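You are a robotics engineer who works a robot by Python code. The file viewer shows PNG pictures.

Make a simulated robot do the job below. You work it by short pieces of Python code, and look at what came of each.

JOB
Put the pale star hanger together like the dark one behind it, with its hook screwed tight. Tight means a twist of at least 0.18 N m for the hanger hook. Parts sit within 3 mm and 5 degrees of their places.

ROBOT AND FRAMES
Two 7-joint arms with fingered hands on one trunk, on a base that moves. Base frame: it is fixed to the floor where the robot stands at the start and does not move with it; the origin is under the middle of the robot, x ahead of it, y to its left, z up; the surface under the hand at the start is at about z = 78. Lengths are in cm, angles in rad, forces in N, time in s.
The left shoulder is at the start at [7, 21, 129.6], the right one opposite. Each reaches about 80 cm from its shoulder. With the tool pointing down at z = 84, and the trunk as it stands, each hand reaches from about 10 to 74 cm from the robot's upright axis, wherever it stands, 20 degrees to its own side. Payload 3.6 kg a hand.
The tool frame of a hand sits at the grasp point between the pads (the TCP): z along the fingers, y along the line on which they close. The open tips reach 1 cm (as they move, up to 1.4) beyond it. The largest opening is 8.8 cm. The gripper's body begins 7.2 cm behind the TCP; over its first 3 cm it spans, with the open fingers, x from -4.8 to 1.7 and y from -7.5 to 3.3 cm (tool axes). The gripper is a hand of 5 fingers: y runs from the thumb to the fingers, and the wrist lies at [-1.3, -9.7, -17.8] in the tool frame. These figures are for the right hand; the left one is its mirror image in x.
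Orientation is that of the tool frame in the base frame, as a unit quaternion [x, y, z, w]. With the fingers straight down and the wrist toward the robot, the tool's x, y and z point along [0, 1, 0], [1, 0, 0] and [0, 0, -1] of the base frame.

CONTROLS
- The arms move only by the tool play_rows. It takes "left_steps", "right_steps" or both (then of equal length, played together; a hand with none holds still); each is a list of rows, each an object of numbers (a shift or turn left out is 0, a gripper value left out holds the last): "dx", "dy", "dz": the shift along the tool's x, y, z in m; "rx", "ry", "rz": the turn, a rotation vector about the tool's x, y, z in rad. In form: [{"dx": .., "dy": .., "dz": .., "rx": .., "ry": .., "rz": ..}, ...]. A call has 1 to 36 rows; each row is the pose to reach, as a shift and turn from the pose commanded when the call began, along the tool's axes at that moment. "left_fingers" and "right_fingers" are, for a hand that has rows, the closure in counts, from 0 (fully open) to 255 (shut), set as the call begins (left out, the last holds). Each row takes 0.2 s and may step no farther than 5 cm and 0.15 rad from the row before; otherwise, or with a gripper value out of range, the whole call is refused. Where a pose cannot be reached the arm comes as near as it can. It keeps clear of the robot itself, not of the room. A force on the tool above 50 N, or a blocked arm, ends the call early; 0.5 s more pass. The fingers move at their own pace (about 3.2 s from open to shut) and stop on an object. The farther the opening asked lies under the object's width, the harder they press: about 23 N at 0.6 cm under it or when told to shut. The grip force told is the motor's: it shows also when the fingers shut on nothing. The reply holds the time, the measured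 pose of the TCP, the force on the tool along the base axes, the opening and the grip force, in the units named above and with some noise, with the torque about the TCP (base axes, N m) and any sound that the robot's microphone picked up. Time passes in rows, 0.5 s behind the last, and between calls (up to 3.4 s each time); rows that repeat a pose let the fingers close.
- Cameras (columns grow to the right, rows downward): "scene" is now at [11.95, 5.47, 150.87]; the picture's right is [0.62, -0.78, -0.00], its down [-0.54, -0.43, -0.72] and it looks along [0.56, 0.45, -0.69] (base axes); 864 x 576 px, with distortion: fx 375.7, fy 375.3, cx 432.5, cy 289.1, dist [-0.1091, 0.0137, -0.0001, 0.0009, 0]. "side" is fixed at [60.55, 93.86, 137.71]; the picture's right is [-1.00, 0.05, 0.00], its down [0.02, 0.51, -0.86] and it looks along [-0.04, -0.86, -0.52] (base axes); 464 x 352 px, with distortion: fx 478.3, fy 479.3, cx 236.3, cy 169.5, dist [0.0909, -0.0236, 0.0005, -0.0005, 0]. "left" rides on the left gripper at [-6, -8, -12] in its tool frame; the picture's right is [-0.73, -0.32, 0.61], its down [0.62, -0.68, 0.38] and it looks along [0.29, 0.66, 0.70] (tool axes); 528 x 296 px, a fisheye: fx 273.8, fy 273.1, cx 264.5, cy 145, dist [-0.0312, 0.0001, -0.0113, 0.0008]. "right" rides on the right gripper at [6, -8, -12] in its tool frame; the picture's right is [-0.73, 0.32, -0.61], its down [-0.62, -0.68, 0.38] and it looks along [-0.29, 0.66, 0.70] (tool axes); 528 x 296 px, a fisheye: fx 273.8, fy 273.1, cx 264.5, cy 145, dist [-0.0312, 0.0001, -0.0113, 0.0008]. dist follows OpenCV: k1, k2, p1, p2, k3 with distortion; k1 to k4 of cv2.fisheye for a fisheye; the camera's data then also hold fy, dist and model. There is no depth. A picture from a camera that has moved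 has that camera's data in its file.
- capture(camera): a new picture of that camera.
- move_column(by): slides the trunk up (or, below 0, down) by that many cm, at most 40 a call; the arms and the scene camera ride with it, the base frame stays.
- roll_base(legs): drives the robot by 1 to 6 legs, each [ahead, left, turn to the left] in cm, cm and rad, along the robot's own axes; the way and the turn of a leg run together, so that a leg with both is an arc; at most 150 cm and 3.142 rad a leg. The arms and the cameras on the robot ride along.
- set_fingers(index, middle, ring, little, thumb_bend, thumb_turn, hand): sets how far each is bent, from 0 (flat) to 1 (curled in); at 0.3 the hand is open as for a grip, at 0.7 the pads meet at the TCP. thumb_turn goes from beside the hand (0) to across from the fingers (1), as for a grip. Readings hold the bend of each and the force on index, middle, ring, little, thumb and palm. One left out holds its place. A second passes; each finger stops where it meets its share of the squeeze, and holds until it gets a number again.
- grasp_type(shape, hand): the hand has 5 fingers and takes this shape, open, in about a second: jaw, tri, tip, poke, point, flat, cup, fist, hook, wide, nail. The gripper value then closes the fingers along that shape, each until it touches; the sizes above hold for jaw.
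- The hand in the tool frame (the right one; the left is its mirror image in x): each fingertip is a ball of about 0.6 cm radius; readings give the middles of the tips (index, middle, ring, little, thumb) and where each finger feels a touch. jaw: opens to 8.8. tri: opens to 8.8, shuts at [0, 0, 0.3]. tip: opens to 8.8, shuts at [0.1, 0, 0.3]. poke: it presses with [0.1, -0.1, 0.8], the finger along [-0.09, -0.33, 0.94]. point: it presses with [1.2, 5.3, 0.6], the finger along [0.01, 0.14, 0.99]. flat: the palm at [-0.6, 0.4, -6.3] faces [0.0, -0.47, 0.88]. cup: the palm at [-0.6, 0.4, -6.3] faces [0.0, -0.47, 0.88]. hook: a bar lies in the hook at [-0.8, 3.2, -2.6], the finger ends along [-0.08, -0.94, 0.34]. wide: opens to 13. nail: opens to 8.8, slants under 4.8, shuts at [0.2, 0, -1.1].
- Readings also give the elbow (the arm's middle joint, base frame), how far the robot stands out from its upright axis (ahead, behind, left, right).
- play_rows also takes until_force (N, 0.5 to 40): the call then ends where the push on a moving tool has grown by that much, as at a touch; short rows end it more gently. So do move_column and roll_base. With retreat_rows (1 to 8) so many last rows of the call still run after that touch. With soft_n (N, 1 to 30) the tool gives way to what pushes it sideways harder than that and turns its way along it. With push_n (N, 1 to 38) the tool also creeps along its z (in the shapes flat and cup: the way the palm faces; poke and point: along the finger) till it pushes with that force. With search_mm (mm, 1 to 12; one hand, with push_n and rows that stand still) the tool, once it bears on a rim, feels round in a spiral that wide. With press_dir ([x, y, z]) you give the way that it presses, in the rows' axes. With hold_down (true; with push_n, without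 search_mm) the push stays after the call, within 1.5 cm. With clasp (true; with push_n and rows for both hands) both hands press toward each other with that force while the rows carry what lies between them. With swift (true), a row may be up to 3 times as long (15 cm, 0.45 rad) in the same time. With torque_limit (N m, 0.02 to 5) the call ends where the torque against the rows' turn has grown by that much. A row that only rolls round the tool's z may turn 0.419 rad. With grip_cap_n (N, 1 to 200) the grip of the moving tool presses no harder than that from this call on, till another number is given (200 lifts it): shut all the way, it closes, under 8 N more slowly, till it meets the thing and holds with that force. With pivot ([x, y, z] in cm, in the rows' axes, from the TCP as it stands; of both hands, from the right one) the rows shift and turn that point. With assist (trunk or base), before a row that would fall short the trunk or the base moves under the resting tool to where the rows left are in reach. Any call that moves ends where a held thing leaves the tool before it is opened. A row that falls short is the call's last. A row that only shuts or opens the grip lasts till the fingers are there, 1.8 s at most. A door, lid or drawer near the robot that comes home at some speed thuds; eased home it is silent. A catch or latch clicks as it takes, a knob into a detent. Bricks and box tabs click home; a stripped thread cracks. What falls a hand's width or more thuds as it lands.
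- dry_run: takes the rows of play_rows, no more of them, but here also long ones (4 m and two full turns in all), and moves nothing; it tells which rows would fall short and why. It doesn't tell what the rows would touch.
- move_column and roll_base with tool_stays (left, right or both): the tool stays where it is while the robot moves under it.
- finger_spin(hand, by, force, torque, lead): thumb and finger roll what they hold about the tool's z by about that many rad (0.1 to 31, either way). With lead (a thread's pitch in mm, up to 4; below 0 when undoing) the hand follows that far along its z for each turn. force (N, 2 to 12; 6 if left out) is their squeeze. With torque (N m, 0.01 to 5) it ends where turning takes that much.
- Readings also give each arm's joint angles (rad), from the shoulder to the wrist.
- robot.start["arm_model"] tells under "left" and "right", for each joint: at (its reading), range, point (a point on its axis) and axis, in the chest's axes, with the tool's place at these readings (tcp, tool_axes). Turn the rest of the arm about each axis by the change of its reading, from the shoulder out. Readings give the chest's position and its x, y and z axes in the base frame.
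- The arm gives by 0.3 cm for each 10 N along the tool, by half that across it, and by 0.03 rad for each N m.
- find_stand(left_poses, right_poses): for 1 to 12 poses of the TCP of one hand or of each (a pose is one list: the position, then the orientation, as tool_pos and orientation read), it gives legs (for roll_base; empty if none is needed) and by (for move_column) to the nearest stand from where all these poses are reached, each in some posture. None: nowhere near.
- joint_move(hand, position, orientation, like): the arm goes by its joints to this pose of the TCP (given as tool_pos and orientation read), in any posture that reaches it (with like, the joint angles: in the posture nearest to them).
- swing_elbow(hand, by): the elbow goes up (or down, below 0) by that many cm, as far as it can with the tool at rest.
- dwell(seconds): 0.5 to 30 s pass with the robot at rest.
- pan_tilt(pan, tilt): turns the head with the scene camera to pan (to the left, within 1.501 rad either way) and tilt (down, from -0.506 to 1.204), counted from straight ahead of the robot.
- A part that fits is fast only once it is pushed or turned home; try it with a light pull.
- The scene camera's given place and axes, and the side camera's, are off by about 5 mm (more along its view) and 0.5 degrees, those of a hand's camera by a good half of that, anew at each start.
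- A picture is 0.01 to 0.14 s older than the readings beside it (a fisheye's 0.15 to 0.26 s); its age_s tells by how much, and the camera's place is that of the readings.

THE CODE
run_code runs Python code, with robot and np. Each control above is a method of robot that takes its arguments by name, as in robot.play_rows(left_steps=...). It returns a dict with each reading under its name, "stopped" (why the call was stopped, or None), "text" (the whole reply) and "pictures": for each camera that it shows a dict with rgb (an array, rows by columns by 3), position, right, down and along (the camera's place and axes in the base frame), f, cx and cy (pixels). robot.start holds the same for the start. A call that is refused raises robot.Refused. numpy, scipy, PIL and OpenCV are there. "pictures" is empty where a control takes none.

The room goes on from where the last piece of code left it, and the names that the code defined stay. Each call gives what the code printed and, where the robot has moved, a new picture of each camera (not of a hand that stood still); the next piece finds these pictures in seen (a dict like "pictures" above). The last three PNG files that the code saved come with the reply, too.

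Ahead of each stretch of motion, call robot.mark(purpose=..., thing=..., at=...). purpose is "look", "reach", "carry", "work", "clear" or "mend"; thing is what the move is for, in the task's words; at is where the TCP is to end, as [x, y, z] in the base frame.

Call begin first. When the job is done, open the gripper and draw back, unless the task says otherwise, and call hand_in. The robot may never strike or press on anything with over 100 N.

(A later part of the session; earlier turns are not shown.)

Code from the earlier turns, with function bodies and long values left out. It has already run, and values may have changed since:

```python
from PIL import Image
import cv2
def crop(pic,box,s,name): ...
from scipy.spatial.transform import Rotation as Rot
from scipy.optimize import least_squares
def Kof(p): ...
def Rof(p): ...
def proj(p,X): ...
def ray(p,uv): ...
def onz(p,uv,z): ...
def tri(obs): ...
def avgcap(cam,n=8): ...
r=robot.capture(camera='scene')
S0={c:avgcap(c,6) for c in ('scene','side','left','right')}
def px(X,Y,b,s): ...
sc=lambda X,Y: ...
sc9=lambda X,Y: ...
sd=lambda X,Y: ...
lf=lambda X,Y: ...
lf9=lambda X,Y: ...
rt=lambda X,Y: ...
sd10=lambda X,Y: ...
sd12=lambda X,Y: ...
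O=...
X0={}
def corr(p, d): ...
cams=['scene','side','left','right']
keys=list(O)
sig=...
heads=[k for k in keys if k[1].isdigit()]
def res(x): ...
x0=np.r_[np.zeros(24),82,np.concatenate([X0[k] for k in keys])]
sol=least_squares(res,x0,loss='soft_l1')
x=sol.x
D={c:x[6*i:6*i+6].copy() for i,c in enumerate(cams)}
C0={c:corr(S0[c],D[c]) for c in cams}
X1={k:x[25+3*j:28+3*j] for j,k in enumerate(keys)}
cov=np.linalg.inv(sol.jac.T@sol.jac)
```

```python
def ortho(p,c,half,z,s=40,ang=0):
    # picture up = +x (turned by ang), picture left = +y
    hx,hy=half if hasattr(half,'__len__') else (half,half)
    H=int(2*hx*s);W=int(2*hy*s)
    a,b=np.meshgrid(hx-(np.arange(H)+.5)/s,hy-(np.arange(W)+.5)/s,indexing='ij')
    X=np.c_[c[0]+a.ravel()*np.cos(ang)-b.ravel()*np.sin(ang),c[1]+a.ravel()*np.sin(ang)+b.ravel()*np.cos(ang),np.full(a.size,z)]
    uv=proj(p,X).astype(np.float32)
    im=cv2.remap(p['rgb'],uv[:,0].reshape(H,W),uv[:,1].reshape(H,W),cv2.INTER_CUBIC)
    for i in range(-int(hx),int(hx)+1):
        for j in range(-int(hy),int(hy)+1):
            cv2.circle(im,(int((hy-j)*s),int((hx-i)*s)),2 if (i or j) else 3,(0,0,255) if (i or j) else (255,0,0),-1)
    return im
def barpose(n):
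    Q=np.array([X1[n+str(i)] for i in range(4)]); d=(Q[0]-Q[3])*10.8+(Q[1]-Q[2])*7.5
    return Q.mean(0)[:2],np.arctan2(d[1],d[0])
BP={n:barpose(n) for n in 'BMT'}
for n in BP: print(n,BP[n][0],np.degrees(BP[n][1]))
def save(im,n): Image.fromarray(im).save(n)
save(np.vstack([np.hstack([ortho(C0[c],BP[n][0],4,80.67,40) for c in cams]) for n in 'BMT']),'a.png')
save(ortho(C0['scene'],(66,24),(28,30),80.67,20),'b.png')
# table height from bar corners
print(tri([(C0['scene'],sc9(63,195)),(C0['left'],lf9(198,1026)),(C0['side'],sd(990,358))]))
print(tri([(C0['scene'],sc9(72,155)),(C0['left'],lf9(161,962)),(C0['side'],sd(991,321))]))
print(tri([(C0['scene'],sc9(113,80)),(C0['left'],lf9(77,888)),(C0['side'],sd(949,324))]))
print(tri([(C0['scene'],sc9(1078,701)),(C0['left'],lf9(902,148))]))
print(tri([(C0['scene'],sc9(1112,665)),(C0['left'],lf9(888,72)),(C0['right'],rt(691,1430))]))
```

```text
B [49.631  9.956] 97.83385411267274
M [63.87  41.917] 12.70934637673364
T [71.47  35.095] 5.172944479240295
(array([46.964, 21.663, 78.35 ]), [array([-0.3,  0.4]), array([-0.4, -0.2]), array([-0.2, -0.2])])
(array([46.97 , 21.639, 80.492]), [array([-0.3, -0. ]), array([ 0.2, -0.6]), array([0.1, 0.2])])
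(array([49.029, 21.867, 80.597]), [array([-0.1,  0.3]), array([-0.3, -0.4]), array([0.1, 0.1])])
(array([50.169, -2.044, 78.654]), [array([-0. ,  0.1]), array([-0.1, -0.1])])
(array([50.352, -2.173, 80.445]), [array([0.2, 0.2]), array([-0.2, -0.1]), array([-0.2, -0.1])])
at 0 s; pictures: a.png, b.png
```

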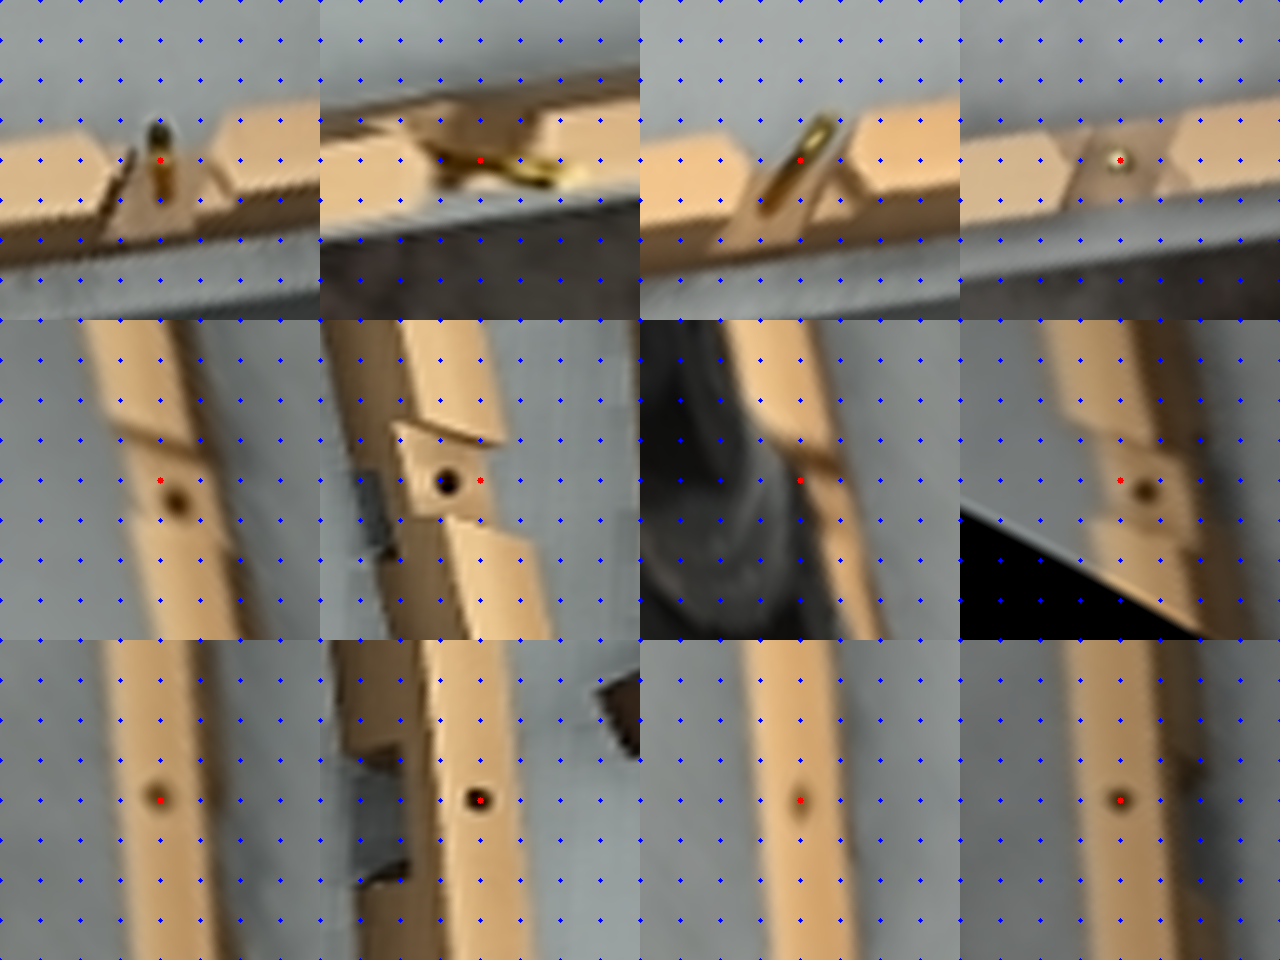

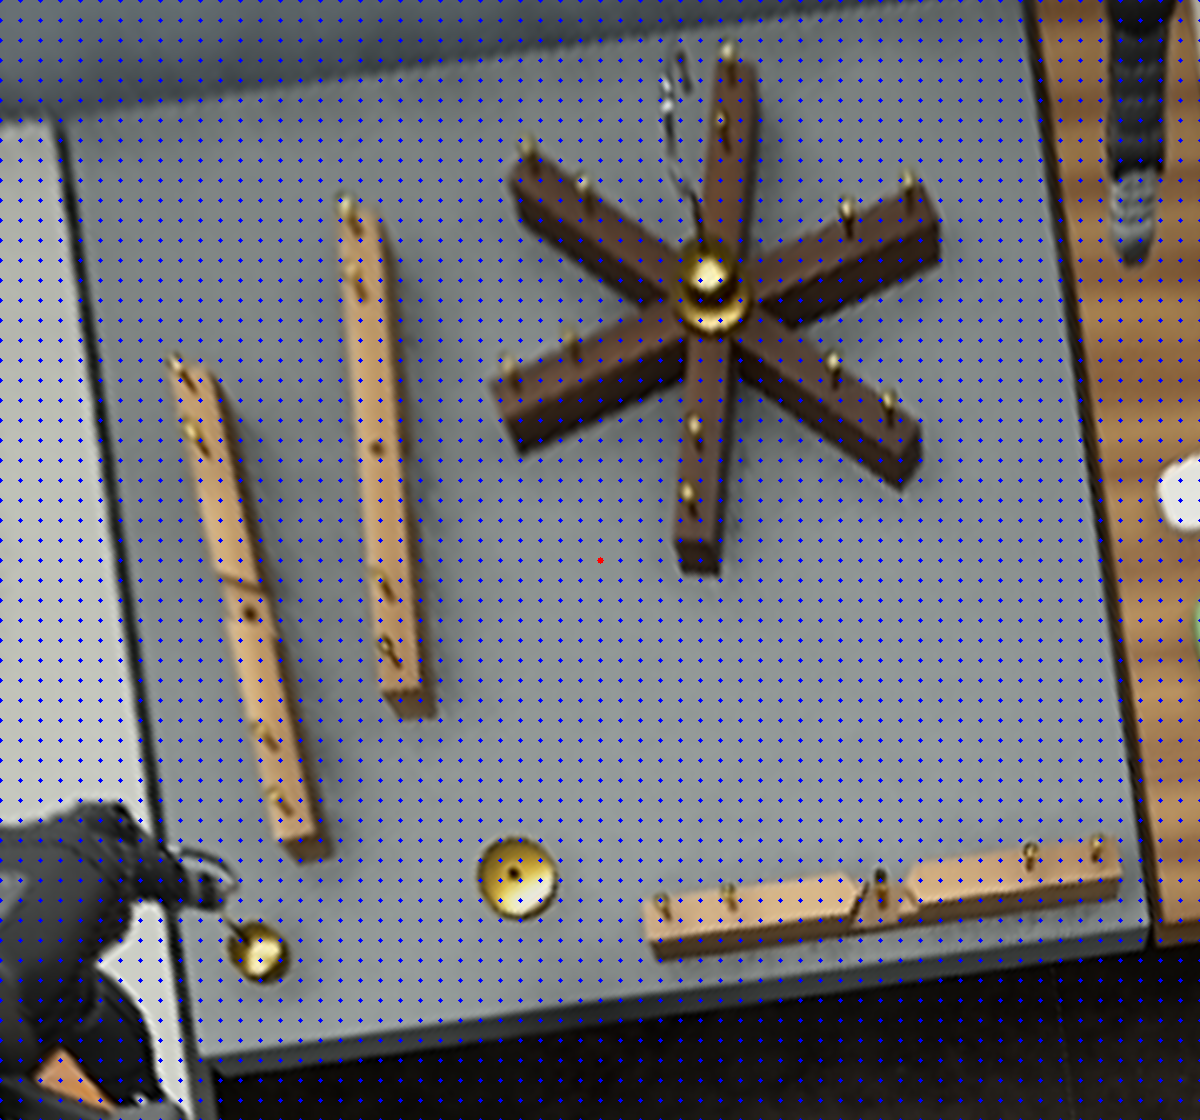

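```python
def onplane(p,uv,c,n):
    v=ray(p,uv)[0]; t=np.dot(np.array(c)-p['position'],n)/np.dot(v,n); return p['position']+t*v
Sc=np.mean([X1['S%d'%i] for i in range(12)],0); print(Sc)
def vert(p,c,ang,hw,z0,z1,s=60):
    H=int((z1-z0)*s);W=int(2*hw*s)
    z,b=np.meshgrid(z1-(np.arange(H)+.5)/s,-hw+(np.arange(W)+.5)/s,indexing='ij')
    X=np.c_[c[0]+b.ravel()*np.cos(ang),c[1]+b.ravel()*np.sin(ang),z.ravel()]
    uv=proj(p,X).astype(np.float32)
    im=cv2.remap(p['rgb'],uv[:,0].reshape(H,W),uv[:,1].reshape(H,W),cv2.INTER_CUBIC)
    for i in range(int(np.ceil(z0)),int(z1)+1):
        cv2.putText(im,str(i),(2,int((z1-i)*s)+4),0,.45,(255,0,0),1)
        for j in range(-int(hw),int(hw)+1): cv2.circle(im,(int((hw+j)*s),int((z1-i)*s)),2,(0,0,255) if j else (255,0,0),-1)
    return im
Hs=tri([(C0['side'],sd12(724,852)),(C0['left'],lf(322,772)),(C0['scene'],sc(117,507))]);print('stem foot',Hs)
He=tri([(C0['side'],sd12(822,690)),(C0['left'],lf(203,779))]);print('wire end',He)
d=He[0]-Hs[0]; ha=np.arctan2(d[1],d[0]); print(np.degrees(ha))
save(np.hstack([vert(C0['side'],Sc,np.radians(175),3.5,77,92),vert(C0['left'],Hs[0],ha,3.5,77,92),vert(C0['side'],Hs[0],np.radians(160),3.5,77,92)]),'a.png')
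for uv in [sc(0,568),sc(1075,1120)]: print(onz(C0['scene'],uv,78.4))
save(np.vstack([np.hstack([ortho(C0[c],cc,3,zz,60) for c in cams[:3]]) for cc,zz in [(X1['Wh'],78.8),(Hs[0],79.8)]]),'b.png')
crop(S0['side'],(345,70,464,190),9,'c.png')
```

```text
[78.897 18.356 82.037]
stem foot (array([47.24 , 42.058, 79.986]), [array([-0.4, -0.3]), array([-0.2,  0.4]), array([-0. ,  0.1])])
wire end (array([46.744, 44.085, 84.957]), [array([-0.4, -0.3]), array([0. , 0.5])])
103.74611511751938
[42.201 44.807 78.4  ]
[48.948 -3.738 78.4  ]
at 0 s; pictures: a.png, b.png, c.png
```

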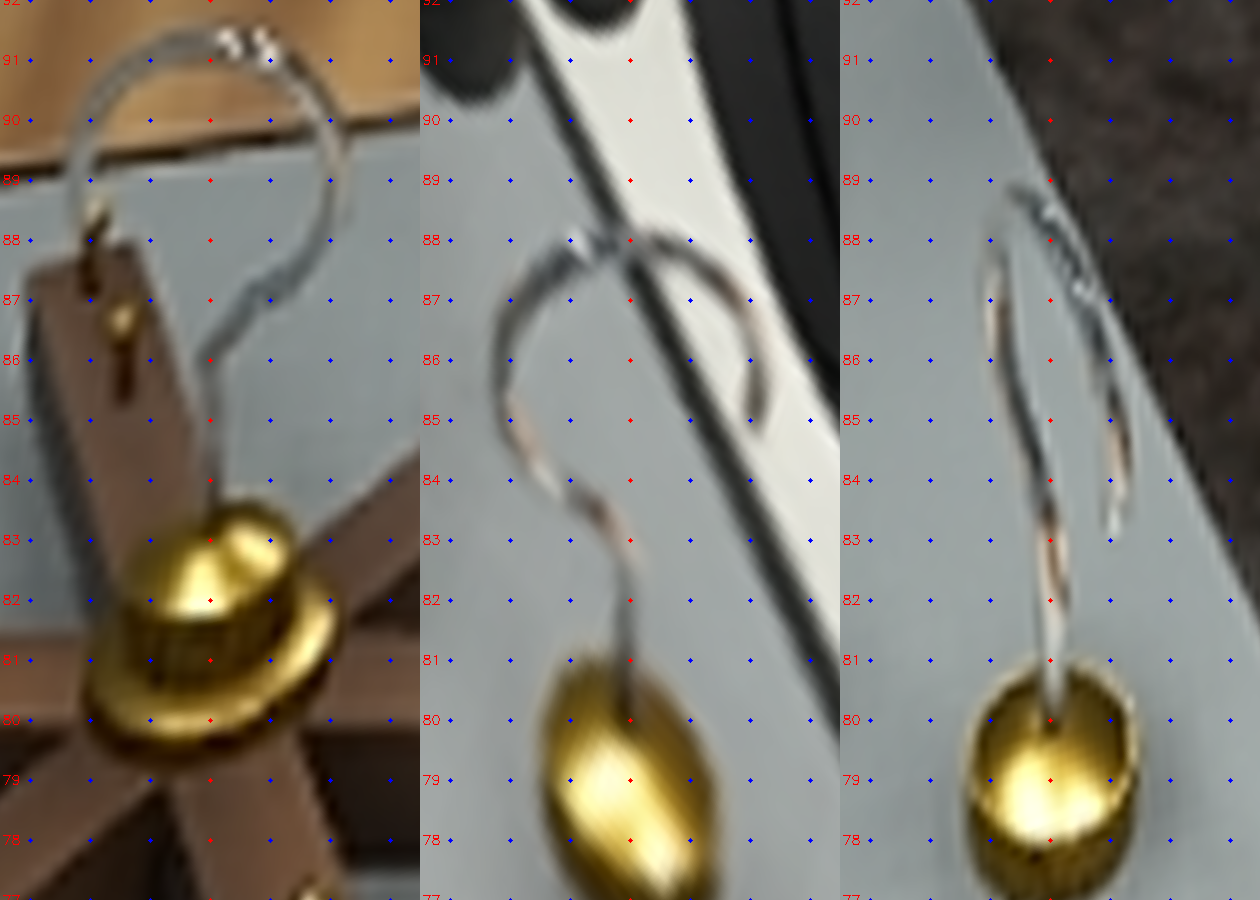

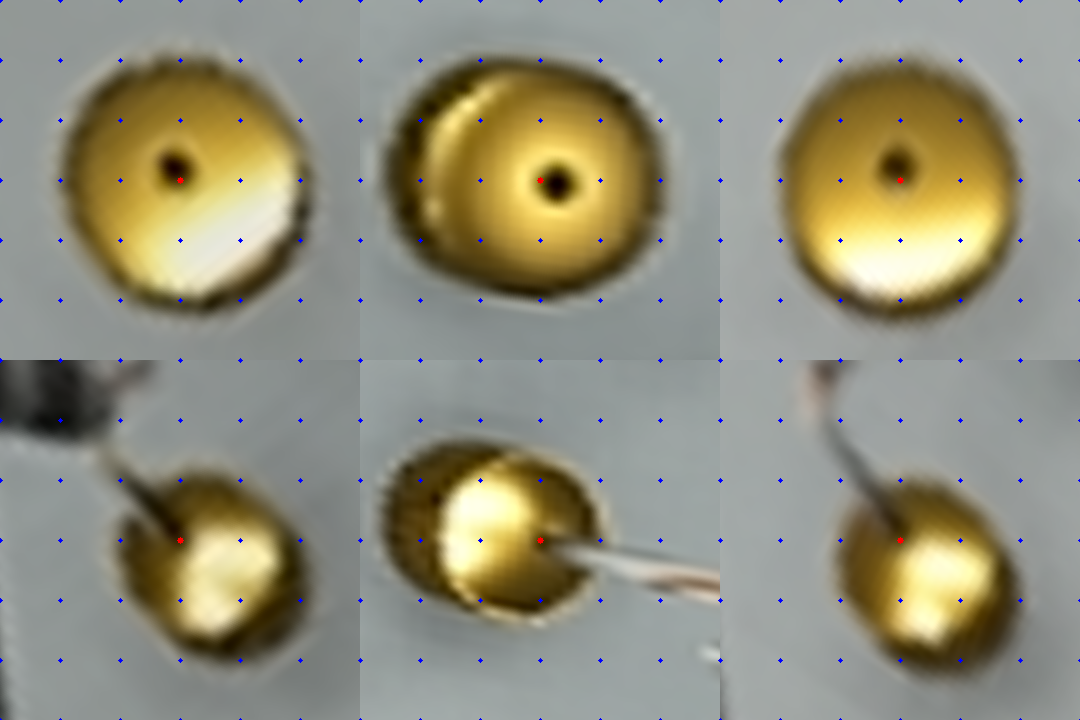

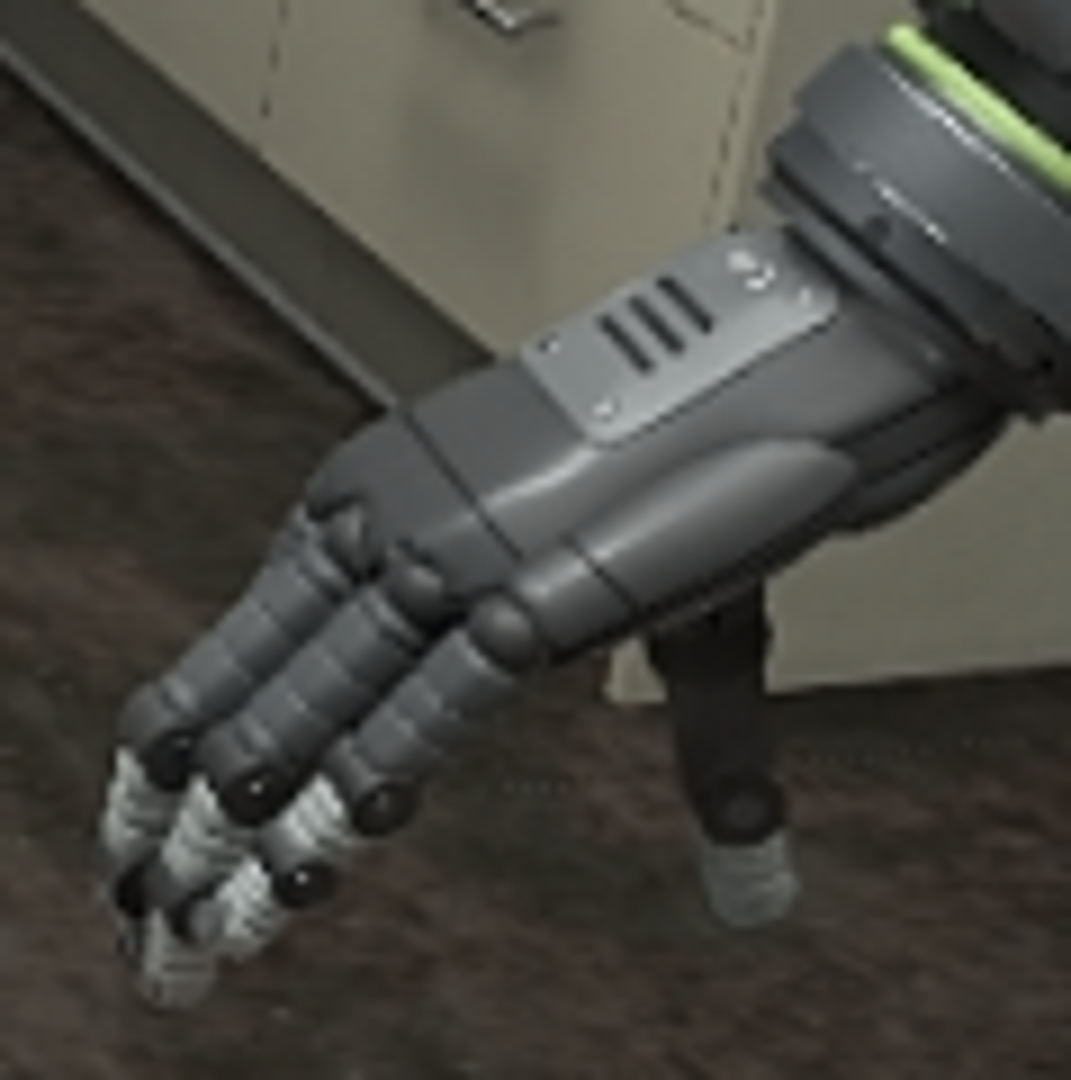

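```python
AM=robot.start['arm_model']
def fk(h,q,full=False):
    m=AM[h]; R=np.eye(3); t=np.zeros(3); pts=[];axs=[]
    for i in range(7):
        a=np.array(m['axis'][i]);a=a/np.linalg.norm(a); p=np.array(m['point'][i])
        pts.append(R@p+t); axs.append(R@a)
        th=q[i]-m['at'][i]; K=np.array([[0,-a[2],a[1]],[a[2],0,-a[0]],[-a[1],a[0],0]])
        Ri=np.eye(3)+np.sin(th)*K+(1-np.cos(th))*K@K
        t=R@(p-Ri@p)+t; R=R@Ri
    P_=R@np.array(m['tcp'])+t; Rt=R@np.array(m['tool_axes']).T
    return (P_,Rt,np.array(pts),np.array(axs)) if full else (P_,Rt)
def ik(h,P_,Rt,q0,it=80,mar=.04):
    rg=np.array(AM[h]['range']); q=np.array(q0,float); mid=rg.mean(1); hw=(rg[:,1]-rg[:,0])/2
    for k in range(it):
        p,R,pts,axs=fk(h,q,True)
        e=np.r_[(P_-p)/30,Rot.from_matrix(Rt@R.T).as_rotvec()]
        J=np.vstack([np.cross(axs,p-pts).T/30,axs.T])
        Ji=J.T@np.linalg.inv(J@J.T+1e-3*np.eye(6))
        u=(q-mid)/hw; dq=Ji@e-(np.eye(7)-Ji@J)@(u**7/hw)*(0.25 if k<it-15 else 0)
        dq*=min(1,.3/max(1e-9,np.abs(dq).max()))
        q=np.clip(q+dq,rg[:,0]+mar,rg[:,1]-mar)
    p,R=fk(h,q); err=np.linalg.norm(P_-p)+30*np.linalg.norm(Rot.from_matrix(Rt@R.T).as_rotvec())
    return q,err,np.min(np.minimum(q-rg[:,0],rg[:,1]-q))
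def Rdown(yaw_deg):
    a=np.radians(yaw_deg); y=np.array([np.cos(a),np.sin(a),0]); z=np.array([0,0,-1.]); return np.c_[np.cross(y,z),y,z]
def Rz(a): return Rot.from_rotvec([0,0,a]).as_matrix()
def tochest(st,P_,R):
    Q=Rz(st[2]).T; return Q@(np.array(P_)-[st[0],st[1],129.55+st[3]]),Q@R
def yawscan(h,st,P_,step=15):
    out={}
    for sgn in (1,-1):
        q=AM['left']['at'] if h=='left' else np.array(AM['left']['at'])*[1,1,-1,1,-1,1,-1]
        y0=-45 if h=='left' else 45
        for y in range(y0,y0+sgn*181,sgn*step):
            q,e,m=ik(h,*tochest(st,P_,Rdown(y)),q,it=50); out[y]=m if e<.2 else None
    return ' '.join('%d:%.2f'%(y,out[y]) for y in sorted(out) if out[y] is not None)
import time; t=time.time()
for st in [(0,0,0,0),(15,10,0,0),(15,10,0,-10),(20,15,0,-5),(20,15,0,5)]:
    print(st)
    for n,P_ in [('M',(68.3,42.9,80)),('T',(76,35.5,80)),('pl',(53.8,8.3,80)),('hook',(49.6,10,91))]:
        print('  ',n,yawscan('left',st,P_))
print(time.time()-t)
for uv in [(345,300),(352,285),(380,280),(440,278)]:
    print([onz(C0['side'],uv,z) for z in (15,25,35)])
```

```text
(0, 0, 0, 0)
   M 
   T 
   pl -105:0.21 -90:0.39 -75:0.51 -60:0.61 -45:0.63 -30:0.61 -15:0.52 0:0.41 15:0.29 30:0.20 45:0.12 60:0.05
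   hook -135:0.14 -120:0.25 -105:0.35 -90:0.43 -75:0.49 -60:0.49 -45:0.40 -30:0.37 -15:0.27 0:0.14 15:0.10 30:0.14 45:0.14 60:0.13 75:0.11 90:0.07 105:0.04
(15, 10, 0, 0)
   M -75:0.25 -60:0.41 -45:0.56 -30:0.72 -15:0.77 0:0.68 15:0.54 30:0.39 45:0.25 60:0.19 75:0.19 90:0.17 105:0.14 120:0.11
   T -45:0.51 -30:0.72 -15:0.77 0:0.69 15:0.57 30:0.43 45:0.30 60:0.22 75:0.22
   pl -180:0.06 -165:0.16 -150:0.26 -135:0.35 -120:0.43 -105:0.52 -90:0.59 -75:0.60 -60:0.55 -45:0.48 -30:0.41 -15:0.34 0:0.28 15:0.21 30:0.12
   hook -225:0.05 -210:0.08 -195:0.13 -180:0.19 -165:0.25 -150:0.32 -135:0.39 -120:0.47 -105:0.54 -90:0.52 -75:0.44 -60:0.36 -45:0.18 -30:0.05 0:0.10 15:0.07
(15, 10, 0, -10)
   M -90:0.17 -75:0.29 -60:0.38 -45:0.46 -30:0.59 -15:0.60 0:0.51 15:0.36 30:0.21 45:0.10 60:0.12 75:0.13 90:0.11 105:0.08 120:0.04
   T -75:0.23 -60:0.36 -45:0.44 -30:0.55 -15:0.55 0:0.46 15:0.33 30:0.20 45:0.14 60:0.17 75:0.14 90:0.08
   pl -195:0.04 -180:0.10 -165:0.18 -150:0.27 -135:0.35 -120:0.44 -105:0.52 -90:0.56 -75:0.52 -60:0.40 -45:0.23 -30:0.13 0:0.06 15:0.05
   hook -225:0.04 -210:0.05 -195:0.09 -180:0.15 -165:0.22 -150:0.29 -135:0.37 -120:0.46 -105:0.44 -90:0.34 -75:0.25 -60:0.18 -45:0.14 -30:0.12 -15:0.13 0:0.17 15:0.16 30:0.12
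(20, 15, 0, -5)
   M -120:0.13 -105:0.22 -90:0.31 -75:0.40 -60:0.50 -45:0.58 -30:0.65 -15:0.59 0:0.46 15:0.30 30:0.12 45:0.07 60:0.11 75:0.05
   T -105:0.05 -90:0.26 -75:0.38 -60:0.48 -45:0.54 -30:0.59 -15:0.53 0:0.41 15:0.26 30:0.11 45:0.07 60:0.09 75:0.04
   pl -195:0.06 -180:0.15 -165:0.24 -150:0.33 -135:0.41 -120:0.49 -105:0.54 -90:0.54 -75:0.47 -60:0.36 -45:0.27 -30:0.21 -15:0.21 0:0.18 15:0.10
   hook -225:0.05 -210:0.09 -195:0.16 -180:0.23 -165:0.30 -150:0.37 -135:0.46 -120:0.53 -105:0.43 -90:0.34 -75:0.27 -60:0.22 -30:0.05 -15:0.08 0:0.05
(20, 15, 0, 5)
   M -90:0.27 -75:0.41 -60:0.57 -45:0.74 -30:0.86 -15:0.82 0:0.71 15:0.59 30:0.47 45:0.36 60:0.27 75:0.20 90:0.14 105:0.09 120:0.08
   T -60:0.51 -45:0.73 -30:0.84 -15:0.81 0:0.71 15:0.59 30:0.46 45:0.34 60:0.25 75:0.19
   pl -180:0.05 -165:0.18 -150:0.30 -135:0.40 -120:0.52 -105:0.64 -90:0.69 -75:0.70 -60:0.65 -45:0.56 -30:0.49 -15:0.42 0:0.33 15:0.22 30:0.11
   hook -225:0.04 -210:0.09 -195:0.16 -180:0.23 -165:0.31 -150:0.38 -135:0.44 -120:0.50 -105:0.53 -90:0.49 -75:0.41 -60:0.30 -45:0.22 -30:0.21 -15:0.24 0:0.21 15:0.12 30:0.04
6.8946428298950195
[array([ 17.372, -22.409,  15.   ]), array([ 20.885, -12.925,  25.   ]), array([24.397, -3.442, 35.   ])]
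[array([ 13.155, -29.26 ,  15.   ]), array([ 17.011, -19.219,  25.   ]), array([20.867, -9.177, 35.   ])]
[array([  2.571, -31.345,  15.   ]), array([  7.289, -21.134,  25.   ]), array([ 12.008, -10.923,  35.   ])]
[array([-18.958, -31.674,  15.   ]), array([-12.486, -21.436,  25.   ]), array([ -6.015, -11.198,  35.   ])]
at 0 s; pictures: none, as the robot has not moved
```

```python
for uv,z in [((316,448),78.4),((243,400),78.4),((298,467),0),((290,468),0),((150,352),0),((470,256),78.4),((640,317),78.4),((597,487),78.4)]: print(uv,onz(C0['scene'],uv,z))
for n,uv,z in [('white soap',(649,406),79.5),('green',(642,437),79.5),('pink',(681,455),79.5),('die',(658,482),79.5),('plate',(712,490),79),('card',(665,386),78.4)]: print(n,onz(C0['scene'],uv,z))
print(tri([(C0['scene'],np.array([754,449.])),(C0['side'],np.array([197,78.]))]))
im=(255*(S0['scene']['rgb']/255.)**.5).astype(np.uint8); crop(im,(150,340,700,576),2.5,'a.png')
qL=np.array(AM['left']['at']); qRm=qL*[1,1,-1,1,-1,-1,-1]
tasks=[('M','left',(68.3,42.9,80),-77),('T','left',(76,35.5,80),-85),('Tu','left',(76,35.5,86),-85),('Mp','left',(53.8,8.3,80),-112),('Tp','left',(53.2,12.8,84),-52),('W','left',(51.2,28.8,79),-60),('HB','left',(47.2,42,88),14),('HB2','left',(47.2,42,88),-166),('HA','left',(47.2,42,86),-76),('h0','left',(49.6,10,91),-20),('h1','left',(49.6,10,91),-200),('R','right',(51,0,80),8)]
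for st in [(20,15,0,-5),(18,15,0,-10),(20,12,0,-8),(22,15,0,0),(20,18,-.2,-3),(18,18,-.3,-3),(20,18,-.2,8)]:
    s=''
    for n,h,P_,y in tasks:
        best=None
        for q0 in ([qL,np.array([.8,1.,1.,1.2,1.,-.5,0])] if h=='left' else [qRm,np.array(AM['right']['at'])]):
            q,e,m=ik(h,*tochest(st,P_,Rdown(y)),q0,it=90)
            if e<.2 and (best is None or m>best[0]): best=(m,q[3])
        s+=' %s:%s'%(n,'%.2f(%.1f)'%best if best else '--')
    print(st,s)
```

```text
(316, 448) [21.494 42.34  78.4  ]
(243, 400) [17.902 63.196 78.4  ]
(298, 467) [21.601 81.66   0.   ]
(290, 468) [19.212 83.809  0.   ]
(150, 352) [  5.662 189.935   0.   ]
(470, 256) [89.907 52.676 78.4  ]
(640, 317) [97.164  2.627 78.4  ]
(597, 487) [48.618 -4.387 78.4  ]
white soap [70.802 -6.996 79.5  ]
green [62.828 -7.969 79.5  ]
pink [ 63.743 -15.845  79.5  ]
die [ 55.707 -13.518  79.5  ]
plate [ 60.583 -23.109  79.   ]
card [79.154 -8.776 78.4  ]
(array([ 63.571, -22.816,  93.78 ]), [array([ 6.4, -6.2]), array([4. , 4.2])])
(20, 15, 0, -5)  M:0.41(1.3) T:0.32(0.8) Tu:0.33(1.1) Mp:0.48(1.6) Tp:0.28(2.1) W:0.41(2.1) HB:-- HB2:0.14(2.0) HA:0.32(2.2) h0:0.04(2.3) h1:-- R:0.25(2.3)
(18, 15, 0, -10)  M:0.38(1.3) T:0.30(0.9) Tu:0.30(1.0) Mp:0.47(1.7) Tp:0.29(2.2) W:0.31(2.2) HB:-- HB2:0.10(2.1) HA:0.26(2.3) h0:-- h1:-- R:0.14(2.4)
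(20, 12, 0, -8)  M:0.38(1.3) T:0.30(0.9) Tu:0.30(1.1) Mp:0.48(1.7) Tp:0.28(2.2) W:0.33(2.2) HB:-- HB2:0.10(2.1) HA:0.31(2.2) h0:-- h1:-- R:0.18(2.3)
(22, 15, 0, 0)  M:0.44(1.2) T:0.34(0.7) Tu:0.36(1.0) Mp:0.49(1.5) Tp:0.36(2.0) W:0.54(2.0) HB:0.07(2.4) HB2:0.19(2.0) HA:0.42(2.1) h0:0.16(2.2) h1:-- R:0.40(2.1)
(20, 18, -0.2, -3)  M:0.49(1.4) T:0.40(1.1) Tu:0.39(1.3) Mp:0.49(1.6) Tp:0.26(2.1) W:0.39(2.1) HB:-- HB2:0.13(2.1) HA:0.24(2.2) h0:0.08(2.3) h1:-- R:0.38(2.1)
(18, 18, -0.3, -3)  M:0.50(1.4) T:0.39(1.0) Tu:0.39(1.2) Mp:0.50(1.7) Tp:0.29(2.1) W:0.39(2.1) HB:-- HB2:0.12(2.1) HA:0.20(2.2) h0:0.06(2.3) h1:-- R:0.35(2.0)
(20, 18, -0.2, 8)  M:0.49(0.9) T:-- Tu:0.39(0.8) Mp:0.58(1.2) Tp:0.60(1.7) W:0.83(1.7) HB:0.29(2.2) HB2:0.29(1.8) HA:0.63(1.9) h0:0.30(2.0) h1:-- R:0.60(1.7)
at 0 s; pictures: a.png
```

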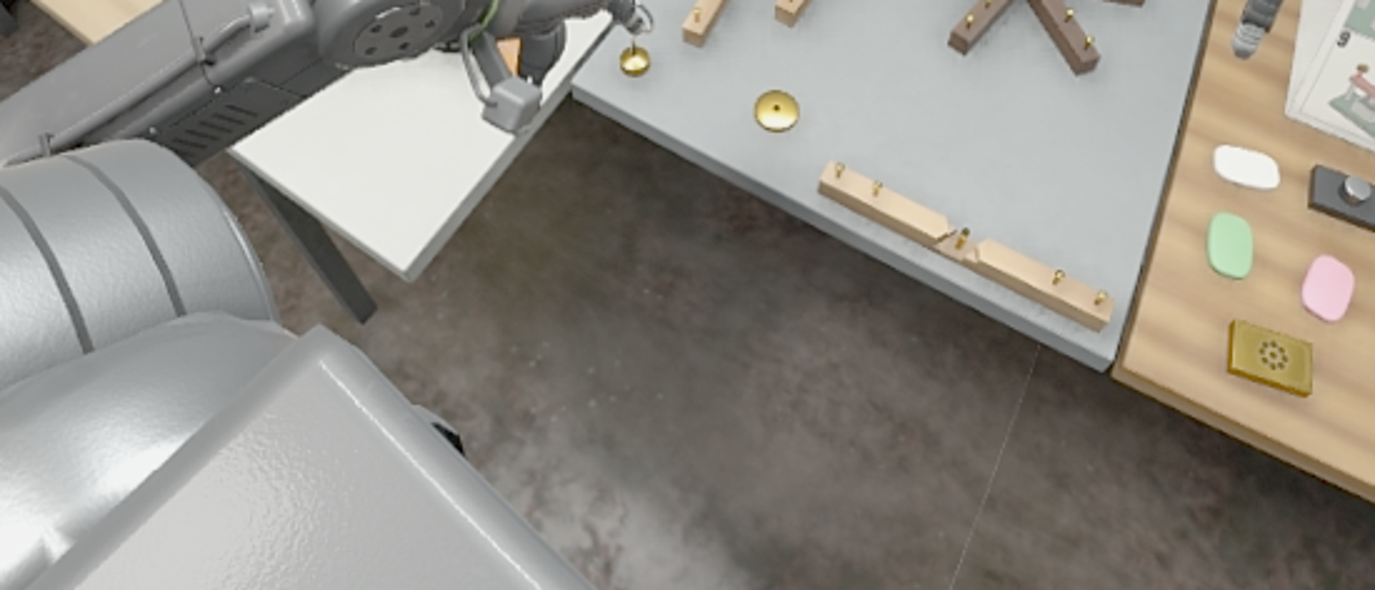

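```python
from scipy.spatial.transform import Slerp
from scipy.ndimage import gaussian_filter1d
ST=dict(robot.start); LOG=[]
def upd(r,show=None):
    ST.update({k:v for k,v in r.items() if k!='pictures'}); LOG.append({k:v for k,v in r.items() if k!='pictures'})
    if show:
        print('t',r.get('time'),'stopped:',r.get('stopped'), {k:v for k,v in r.items() if k not in robot.start and k!='pictures'})
        for h in show:
            p,R=pose(h); print(' ',h,p,'yaw %.2f'%yawof(R),'z-axis',R[:,2],'F',ST[h+'_contact_force'],'M',ST[h+'_moment'],'w',ST[h+'_width'],'g',ST[h+'_gripper_force'],ST[h+'_finger forces'],'q',ST[h+'_joint angles'])
    return r
def pose(h): return np.array(ST[h+'_tool_pos'],float),Rot.from_quat(ST[h+'_orientation']).as_matrix()
def yawof(R): return np.degrees(np.arctan2(R[1,1],R[0,1]))
def row(p0,R0,p,R):
    d=R0.T@(np.array(p)-p0)/100; rv=Rot.from_matrix(R0.T@R).as_rotvec()
    return dict(dx=float(d[0]),dy=float(d[1]),dz=float(d[2]),rx=float(rv[0]),ry=float(rv[1]),rz=float(rv[2]))
def path(h,wps,v=4.,w=.13,n=None,blend=.5,start=None):
    p0,R0=start or pose(h); Ps=[p0]+[np.array(a,float) for a,b in wps]; Rs=[R0]+[b for a,b in wps]
    L=np.r_[0,np.cumsum([max(np.linalg.norm(Ps[i+1]-Ps[i])/v,Rot.from_matrix(Rs[i].T@Rs[i+1]).magnitude()/w,1e-3) for i in range(len(wps))])]
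    if n is None: n=int(min(36,max(1,np.ceil(L[-1]*1.25))))
    s=np.linspace(0,L[-1],400); Pd=np.c_[[np.interp(s,L,[p[k] for p in Ps]) for k in range(3)]].T
    if len(wps)>1 and blend:
        sg=blend/L[-1]*400; m=min(399,int(4*sg)+1)
        E=np.vstack([2*Pd[0]-Pd[m:0:-1],Pd,2*Pd[-1]-Pd[-2:-m-2:-1]]); Pd=gaussian_filter1d(E,sg,axis=0)[m:m+400]
    sl=Slerp(L,Rot.from_matrix(Rs)); out=[]
    for i in range(1,n+1):
        t=i/n;a=.2; u=(t*t/(2*a) if t<a else (1-a-(1-t)**2/(2*a) if t>1-a else t-a/2))/(1-a)
        u=min(u,1)*L[-1]; out.append((np.array([np.interp(u,s,Pd[:,k]) for k in range(3)]),sl(min(u,L[-1])).as_matrix()))
    out[-1]=(Ps[-1],Rs[-1])
    return [row(p0,R0,p,R) for p,R in out]
def go(h,wps,v=4.,w=.13,n=None,fingers=None,dry=False,hold=0,blend=.5,**kw):
    rows=path(h,wps,v,w,n,blend); rows+= [rows[-1]]*hold; a={h+'_steps':rows}
    if dry: print(len(rows),robot.dry_run(**a)['text']); return
    if fingers is not None: a[h+'_fingers']=int(fingers)
    return upd(robot.play_rows(**a,**kw),[h])
def cnt(width): return int(round(255*(1-width/8.8)))
wl=[((46.3,28.9,93),Rdown(-77.3))]; wr=[((31,-22,91),Rdown(50))]
n=max(len(path('left',wl)),len(path('right',wr))); print(n)
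print(robot.dry_run(left_steps=path('left',wl,n=n),right_steps=path('right',wr,n=n))['text'])
def P7(p,R): return [float(a) for a in list(p)+list(Rot.from_matrix(R).as_quat())]
print(robot.find_stand(left_poses=[P7(t[2],Rdown(t[3])) for t in tasks[:6]])['text'])
```

```text
13
every row is in reach
left fingertips at the last pose, as now bent (base frame): [[46.8, 24.0, 93.0], [48.2, 24.2, 92.9], [49.6, 24.5, 93.2], [50.8, 25.0, 94.8], [45.1, 33.7, 93.1]]
right fingertips at the last pose, as now bent (base frame): [[33.7, -18.1, 90.8], [34.8, -18.9, 90.7], [35.9, -19.8, 91.0], [36.8, -20.8, 92.6], [27.7, -26.0, 90.9]]
legs: [[37.5, 7.5, 0.0]]
by: 0.0
at 0 s; pictures: scene, side
```

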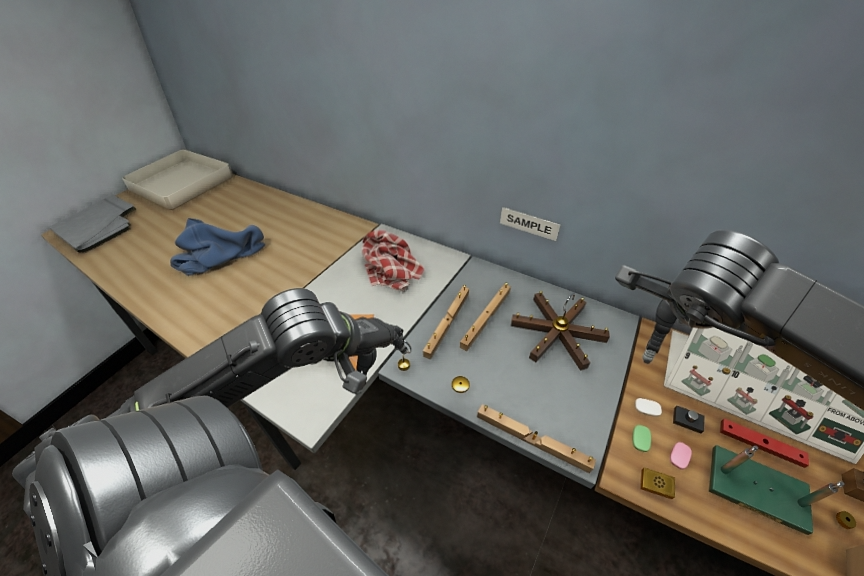

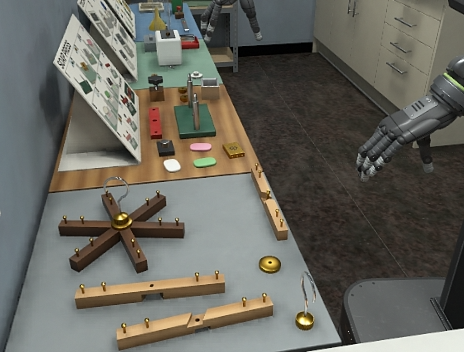

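```python
p0,R0=pose('left')
for sh in [(22,14,0),(24,14,0),(23,14,-3)]:
    rows=[row(p0,R0,np.array(t[2])-sh,Rdown(t[3])) for t in [tasks[0],tasks[3],tasks[2],tasks[1],tasks[4],tasks[5],tasks[8]]]
    print(sh,robot.dry_run(left_steps=rows)['text'])
```

```text
(22, 14, 0) every row is in reach
left fingertips at the last pose, as now bent (base frame): [[25.8, 23.1, 86.0], [27.2, 23.3, 85.9], [28.6, 23.7, 86.2], [29.8, 24.2, 87.8], [23.9, 32.8, 86.1]]
(24, 14, 0) every row is in reach
left fingertips at the last pose, as now bent (base frame): [[23.8, 23.1, 86.0], [25.2, 23.3, 85.9], [26.6, 23.7, 86.2], [27.8, 24.2, 87.8], [21.9, 32.8, 86.1]]
(23, 14, -3) every row is in reach
left fingertips at the last pose, as now bent (base frame): [[24.8, 23.1, 89.0], [26.2, 23.3, 88.9], [27.6, 23.7, 89.2], [28.8, 24.2, 90.8], [22.9, 32.8, 89.1]]
at 0 s; pictures: scene, side
```

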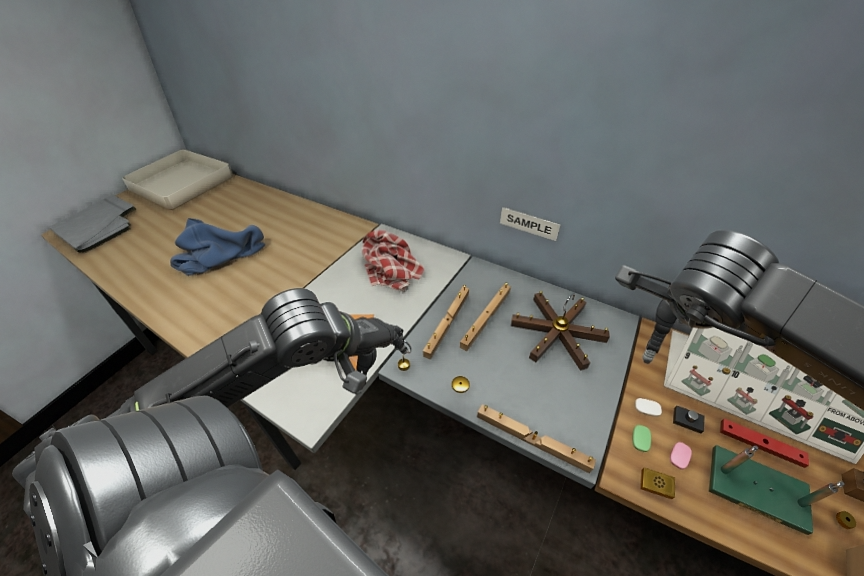

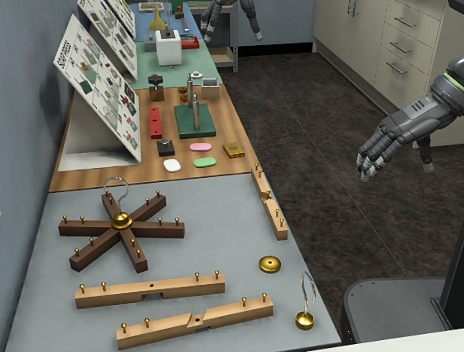

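```python
robot.mark(purpose='reach',thing='middle bar of the pale star hanger',at=[68.3,42.9,93])
r=upd(robot.play_rows(left_steps=path('left',wl,n=14),right_steps=path('right',wr,n=14),left_fingers=cnt(4.2),right_fingers=cnt(4.2)),['left','right'])
print(r['text'])
```

```text
t 4.4 stopped: None {"left joints allow a turn about the tool's z of": [2.094, -1.745], "right joints allow a turn about the tool's z of": [0.0, 0.0]}
  left [46.33 28.98 93.37] yaw -77.26 z-axis [ 0.    -0.002 -1.   ] F [0.2, 0.1, 0.0] M [-0.01, 0.0, -0.03] w 4.05 g 0.0 [0.1, 0.0, 0.0, 0.0, 0.0, 0.0] q [0.405, 0.956, -0.518, 1.595, 1.592, -1.244, -1.141]
  right [ 30.79 -22.32  91.07] yaw 49.76 z-axis [ 0.001 -0.003 -1.   ] F [-0.5, 0.6, 0.2] M [-0.03, -0.05, 0.02] w 4.2 g 0.1 [0.0, 0.1, 0.0, 0.1, 0.0, 0.0] q [1.23, 1.424, -2.101, 2.327, -2.672, 0.421, -2.581]
time: 4.4
left_tool_pos: [46.33, 28.98, 93.37]
left_orientation: [0.994, 0.111, 0.0, 0.001]
left_contact_force: [0.2, 0.1, 0.0]
left_moment: [-0.01, 0.0, -0.03]
left_width: 4.05
left_gripper_force: 0.0
left_shape: jaw
left_bend: [0.51, 0.51, 0.51, 0.51, 0.53, 1.0]
left_finger forces: [0.1, 0.0, 0.0, 0.0, 0.0, 0.0]
left_fingertips: [[-0.46, 2.6, 0.28], [0.94, 2.61, 0.36], [2.32, 2.68, 0.02], [3.64, 2.8, -1.0], [0.0, -2.71, 0.24]]
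left_joint angles: [0.405, 0.956, -0.518, 1.595, 1.592, -1.244, -1.141]
left_elbow: [16.77, 45.49, 113.27]
right_tool_pos: [30.79, -22.32, 91.07]
right_orientation: [0.344, 0.939, -0.001, 0.001]
right_contact_force: [-0.5, 0.6, 0.2]
right_moment: [-0.03, -0.05, 0.02]
right_width: 4.2
right_gripper_force: 0.1
right_shape: jaw
right_bend: [0.51, 0.51, 0.5, 0.51, 0.5, 1.0]
right_finger forces: [0.0, 0.1, 0.0, 0.1, 0.0, 0.0]
right_fingertips: [[0.5, 2.69, 0.26], [-0.89, 2.72, 0.29], [-2.29, 2.81, -0.02], [-3.61, 2.89, -1.06], [-0.01, -2.77, 0.1]]
right_joint angles: [1.23, 1.424, -2.101, 2.327, -2.672, 0.421, -2.581]
right_elbow: [12.77, -50.77, 125.61]
left joints allow a turn about the tool's z of: [2.094, -1.745]
right joints allow a turn about the tool's z of: [0.0, 0.0]
trunk travel left (down, up): [-83.2, 10.8]
robot x, y, heading: [-0.26, 0.38, -0.002]
stands out: [51.8, 26.7, 52.6, 57.9]
chest position: [0.24, -0.06, 129.46]
chest axes: [[1.0, 0.0, -0.0018], [0.0, 1.0, 0.0], [0.0018, 0.0, 1.0]]
head pan, tilt: [0.674, 0.761]
at 4 s; pictures: scene, right, left, side
```

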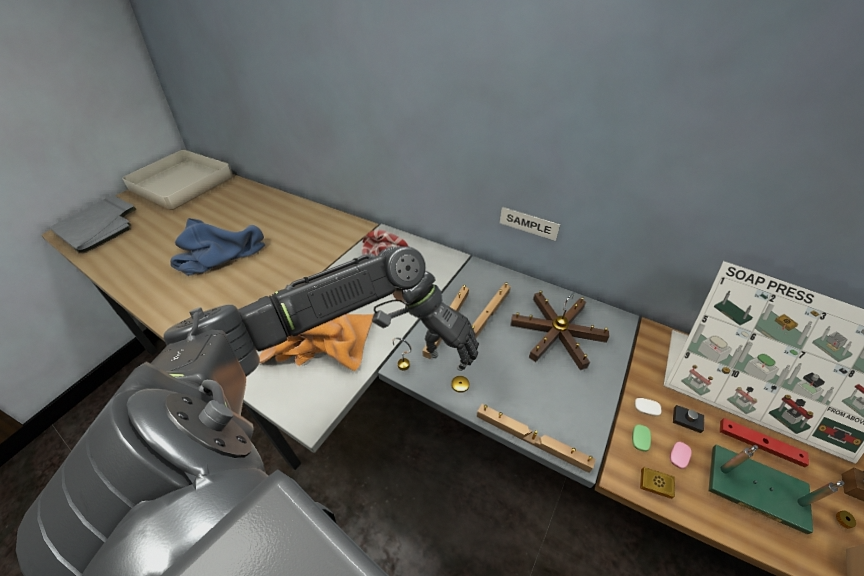

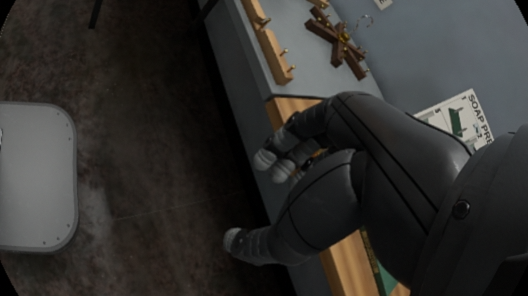

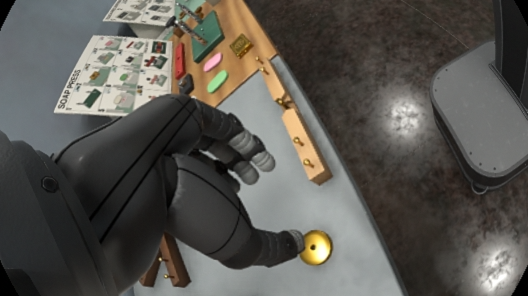

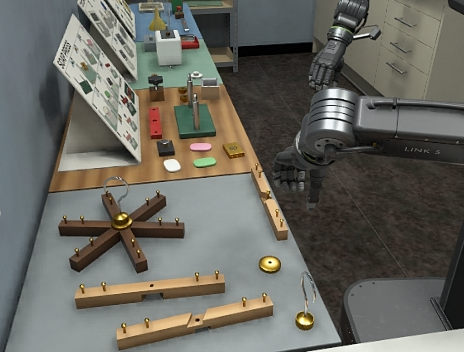

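```python
VIEWS=[]
def snap(cs=('left','right','scene','side'),n=4):
    V={c:avgcap(c,n) for c in cs}; V['st']=dict(ST); VIEWS.append(V); return V
V1=snap()
robot.mark(purpose='reach',thing='middle bar of the pale star hanger',at=[68.3,42.9,93.3])
r=upd(robot.roll_base(legs=[[22,14,0]]),['left','right']); print(r['robot x, y, heading'],r['chest position'],r['chest axes'])
r=upd(robot.pan_tilt(pan=0.25,tilt=1.1),['left'])
```

```text
t 7.0 stopped: None {}
  left [67.77 43.33 93.36] yaw -77.03 z-axis [ 0.002 -0.002 -1.   ] F [-0.8, -0.6, -0.6] M [0.02, 0.03, -0.01] w 4.05 g 0.0 [0.1, 0.0, 0.0, 0.1, 0.0, 0.0] q [0.403, 0.958, -0.517, 1.597, 1.593, -1.246, -1.141]
  right [52.66 -7.76 91.1 ] yaw 50.23 z-axis [ 0.004 -0.001 -1.   ] F [-0.6, -0.1, 0.2] M [0.02, 0.01, -0.03] w 4.2 g 0.1 [0.0, 0.1, 0.0, 0.0, 0.1, 0.1] q [1.229, 1.424, -2.101, 2.327, -2.676, 0.421, -2.58]
[21.9, 14.34, 0.003] [21.97, 14.27, 129.52] [[1.0, 0.0045, -0.0011], [-0.0045, 1.0, 0.0003], [0.0011, -0.0002, 1.0]]
t 8.3 stopped: None {}
  left [67.86 43.42 93.24] yaw -77.14 z-axis [ 0.    -0.004 -1.   ] F [0.1, -0.7, 0.0] M [-0.03, -0.01, 0.03] w 4.05 g 0.1 [0.0, 0.0, 0.0, 0.0, 0.1, 0.0] q [0.405, 0.956, -0.517, 1.595, 1.593, -1.246, -1.141]
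at 8 s; pictures: scene, right, left, side
```

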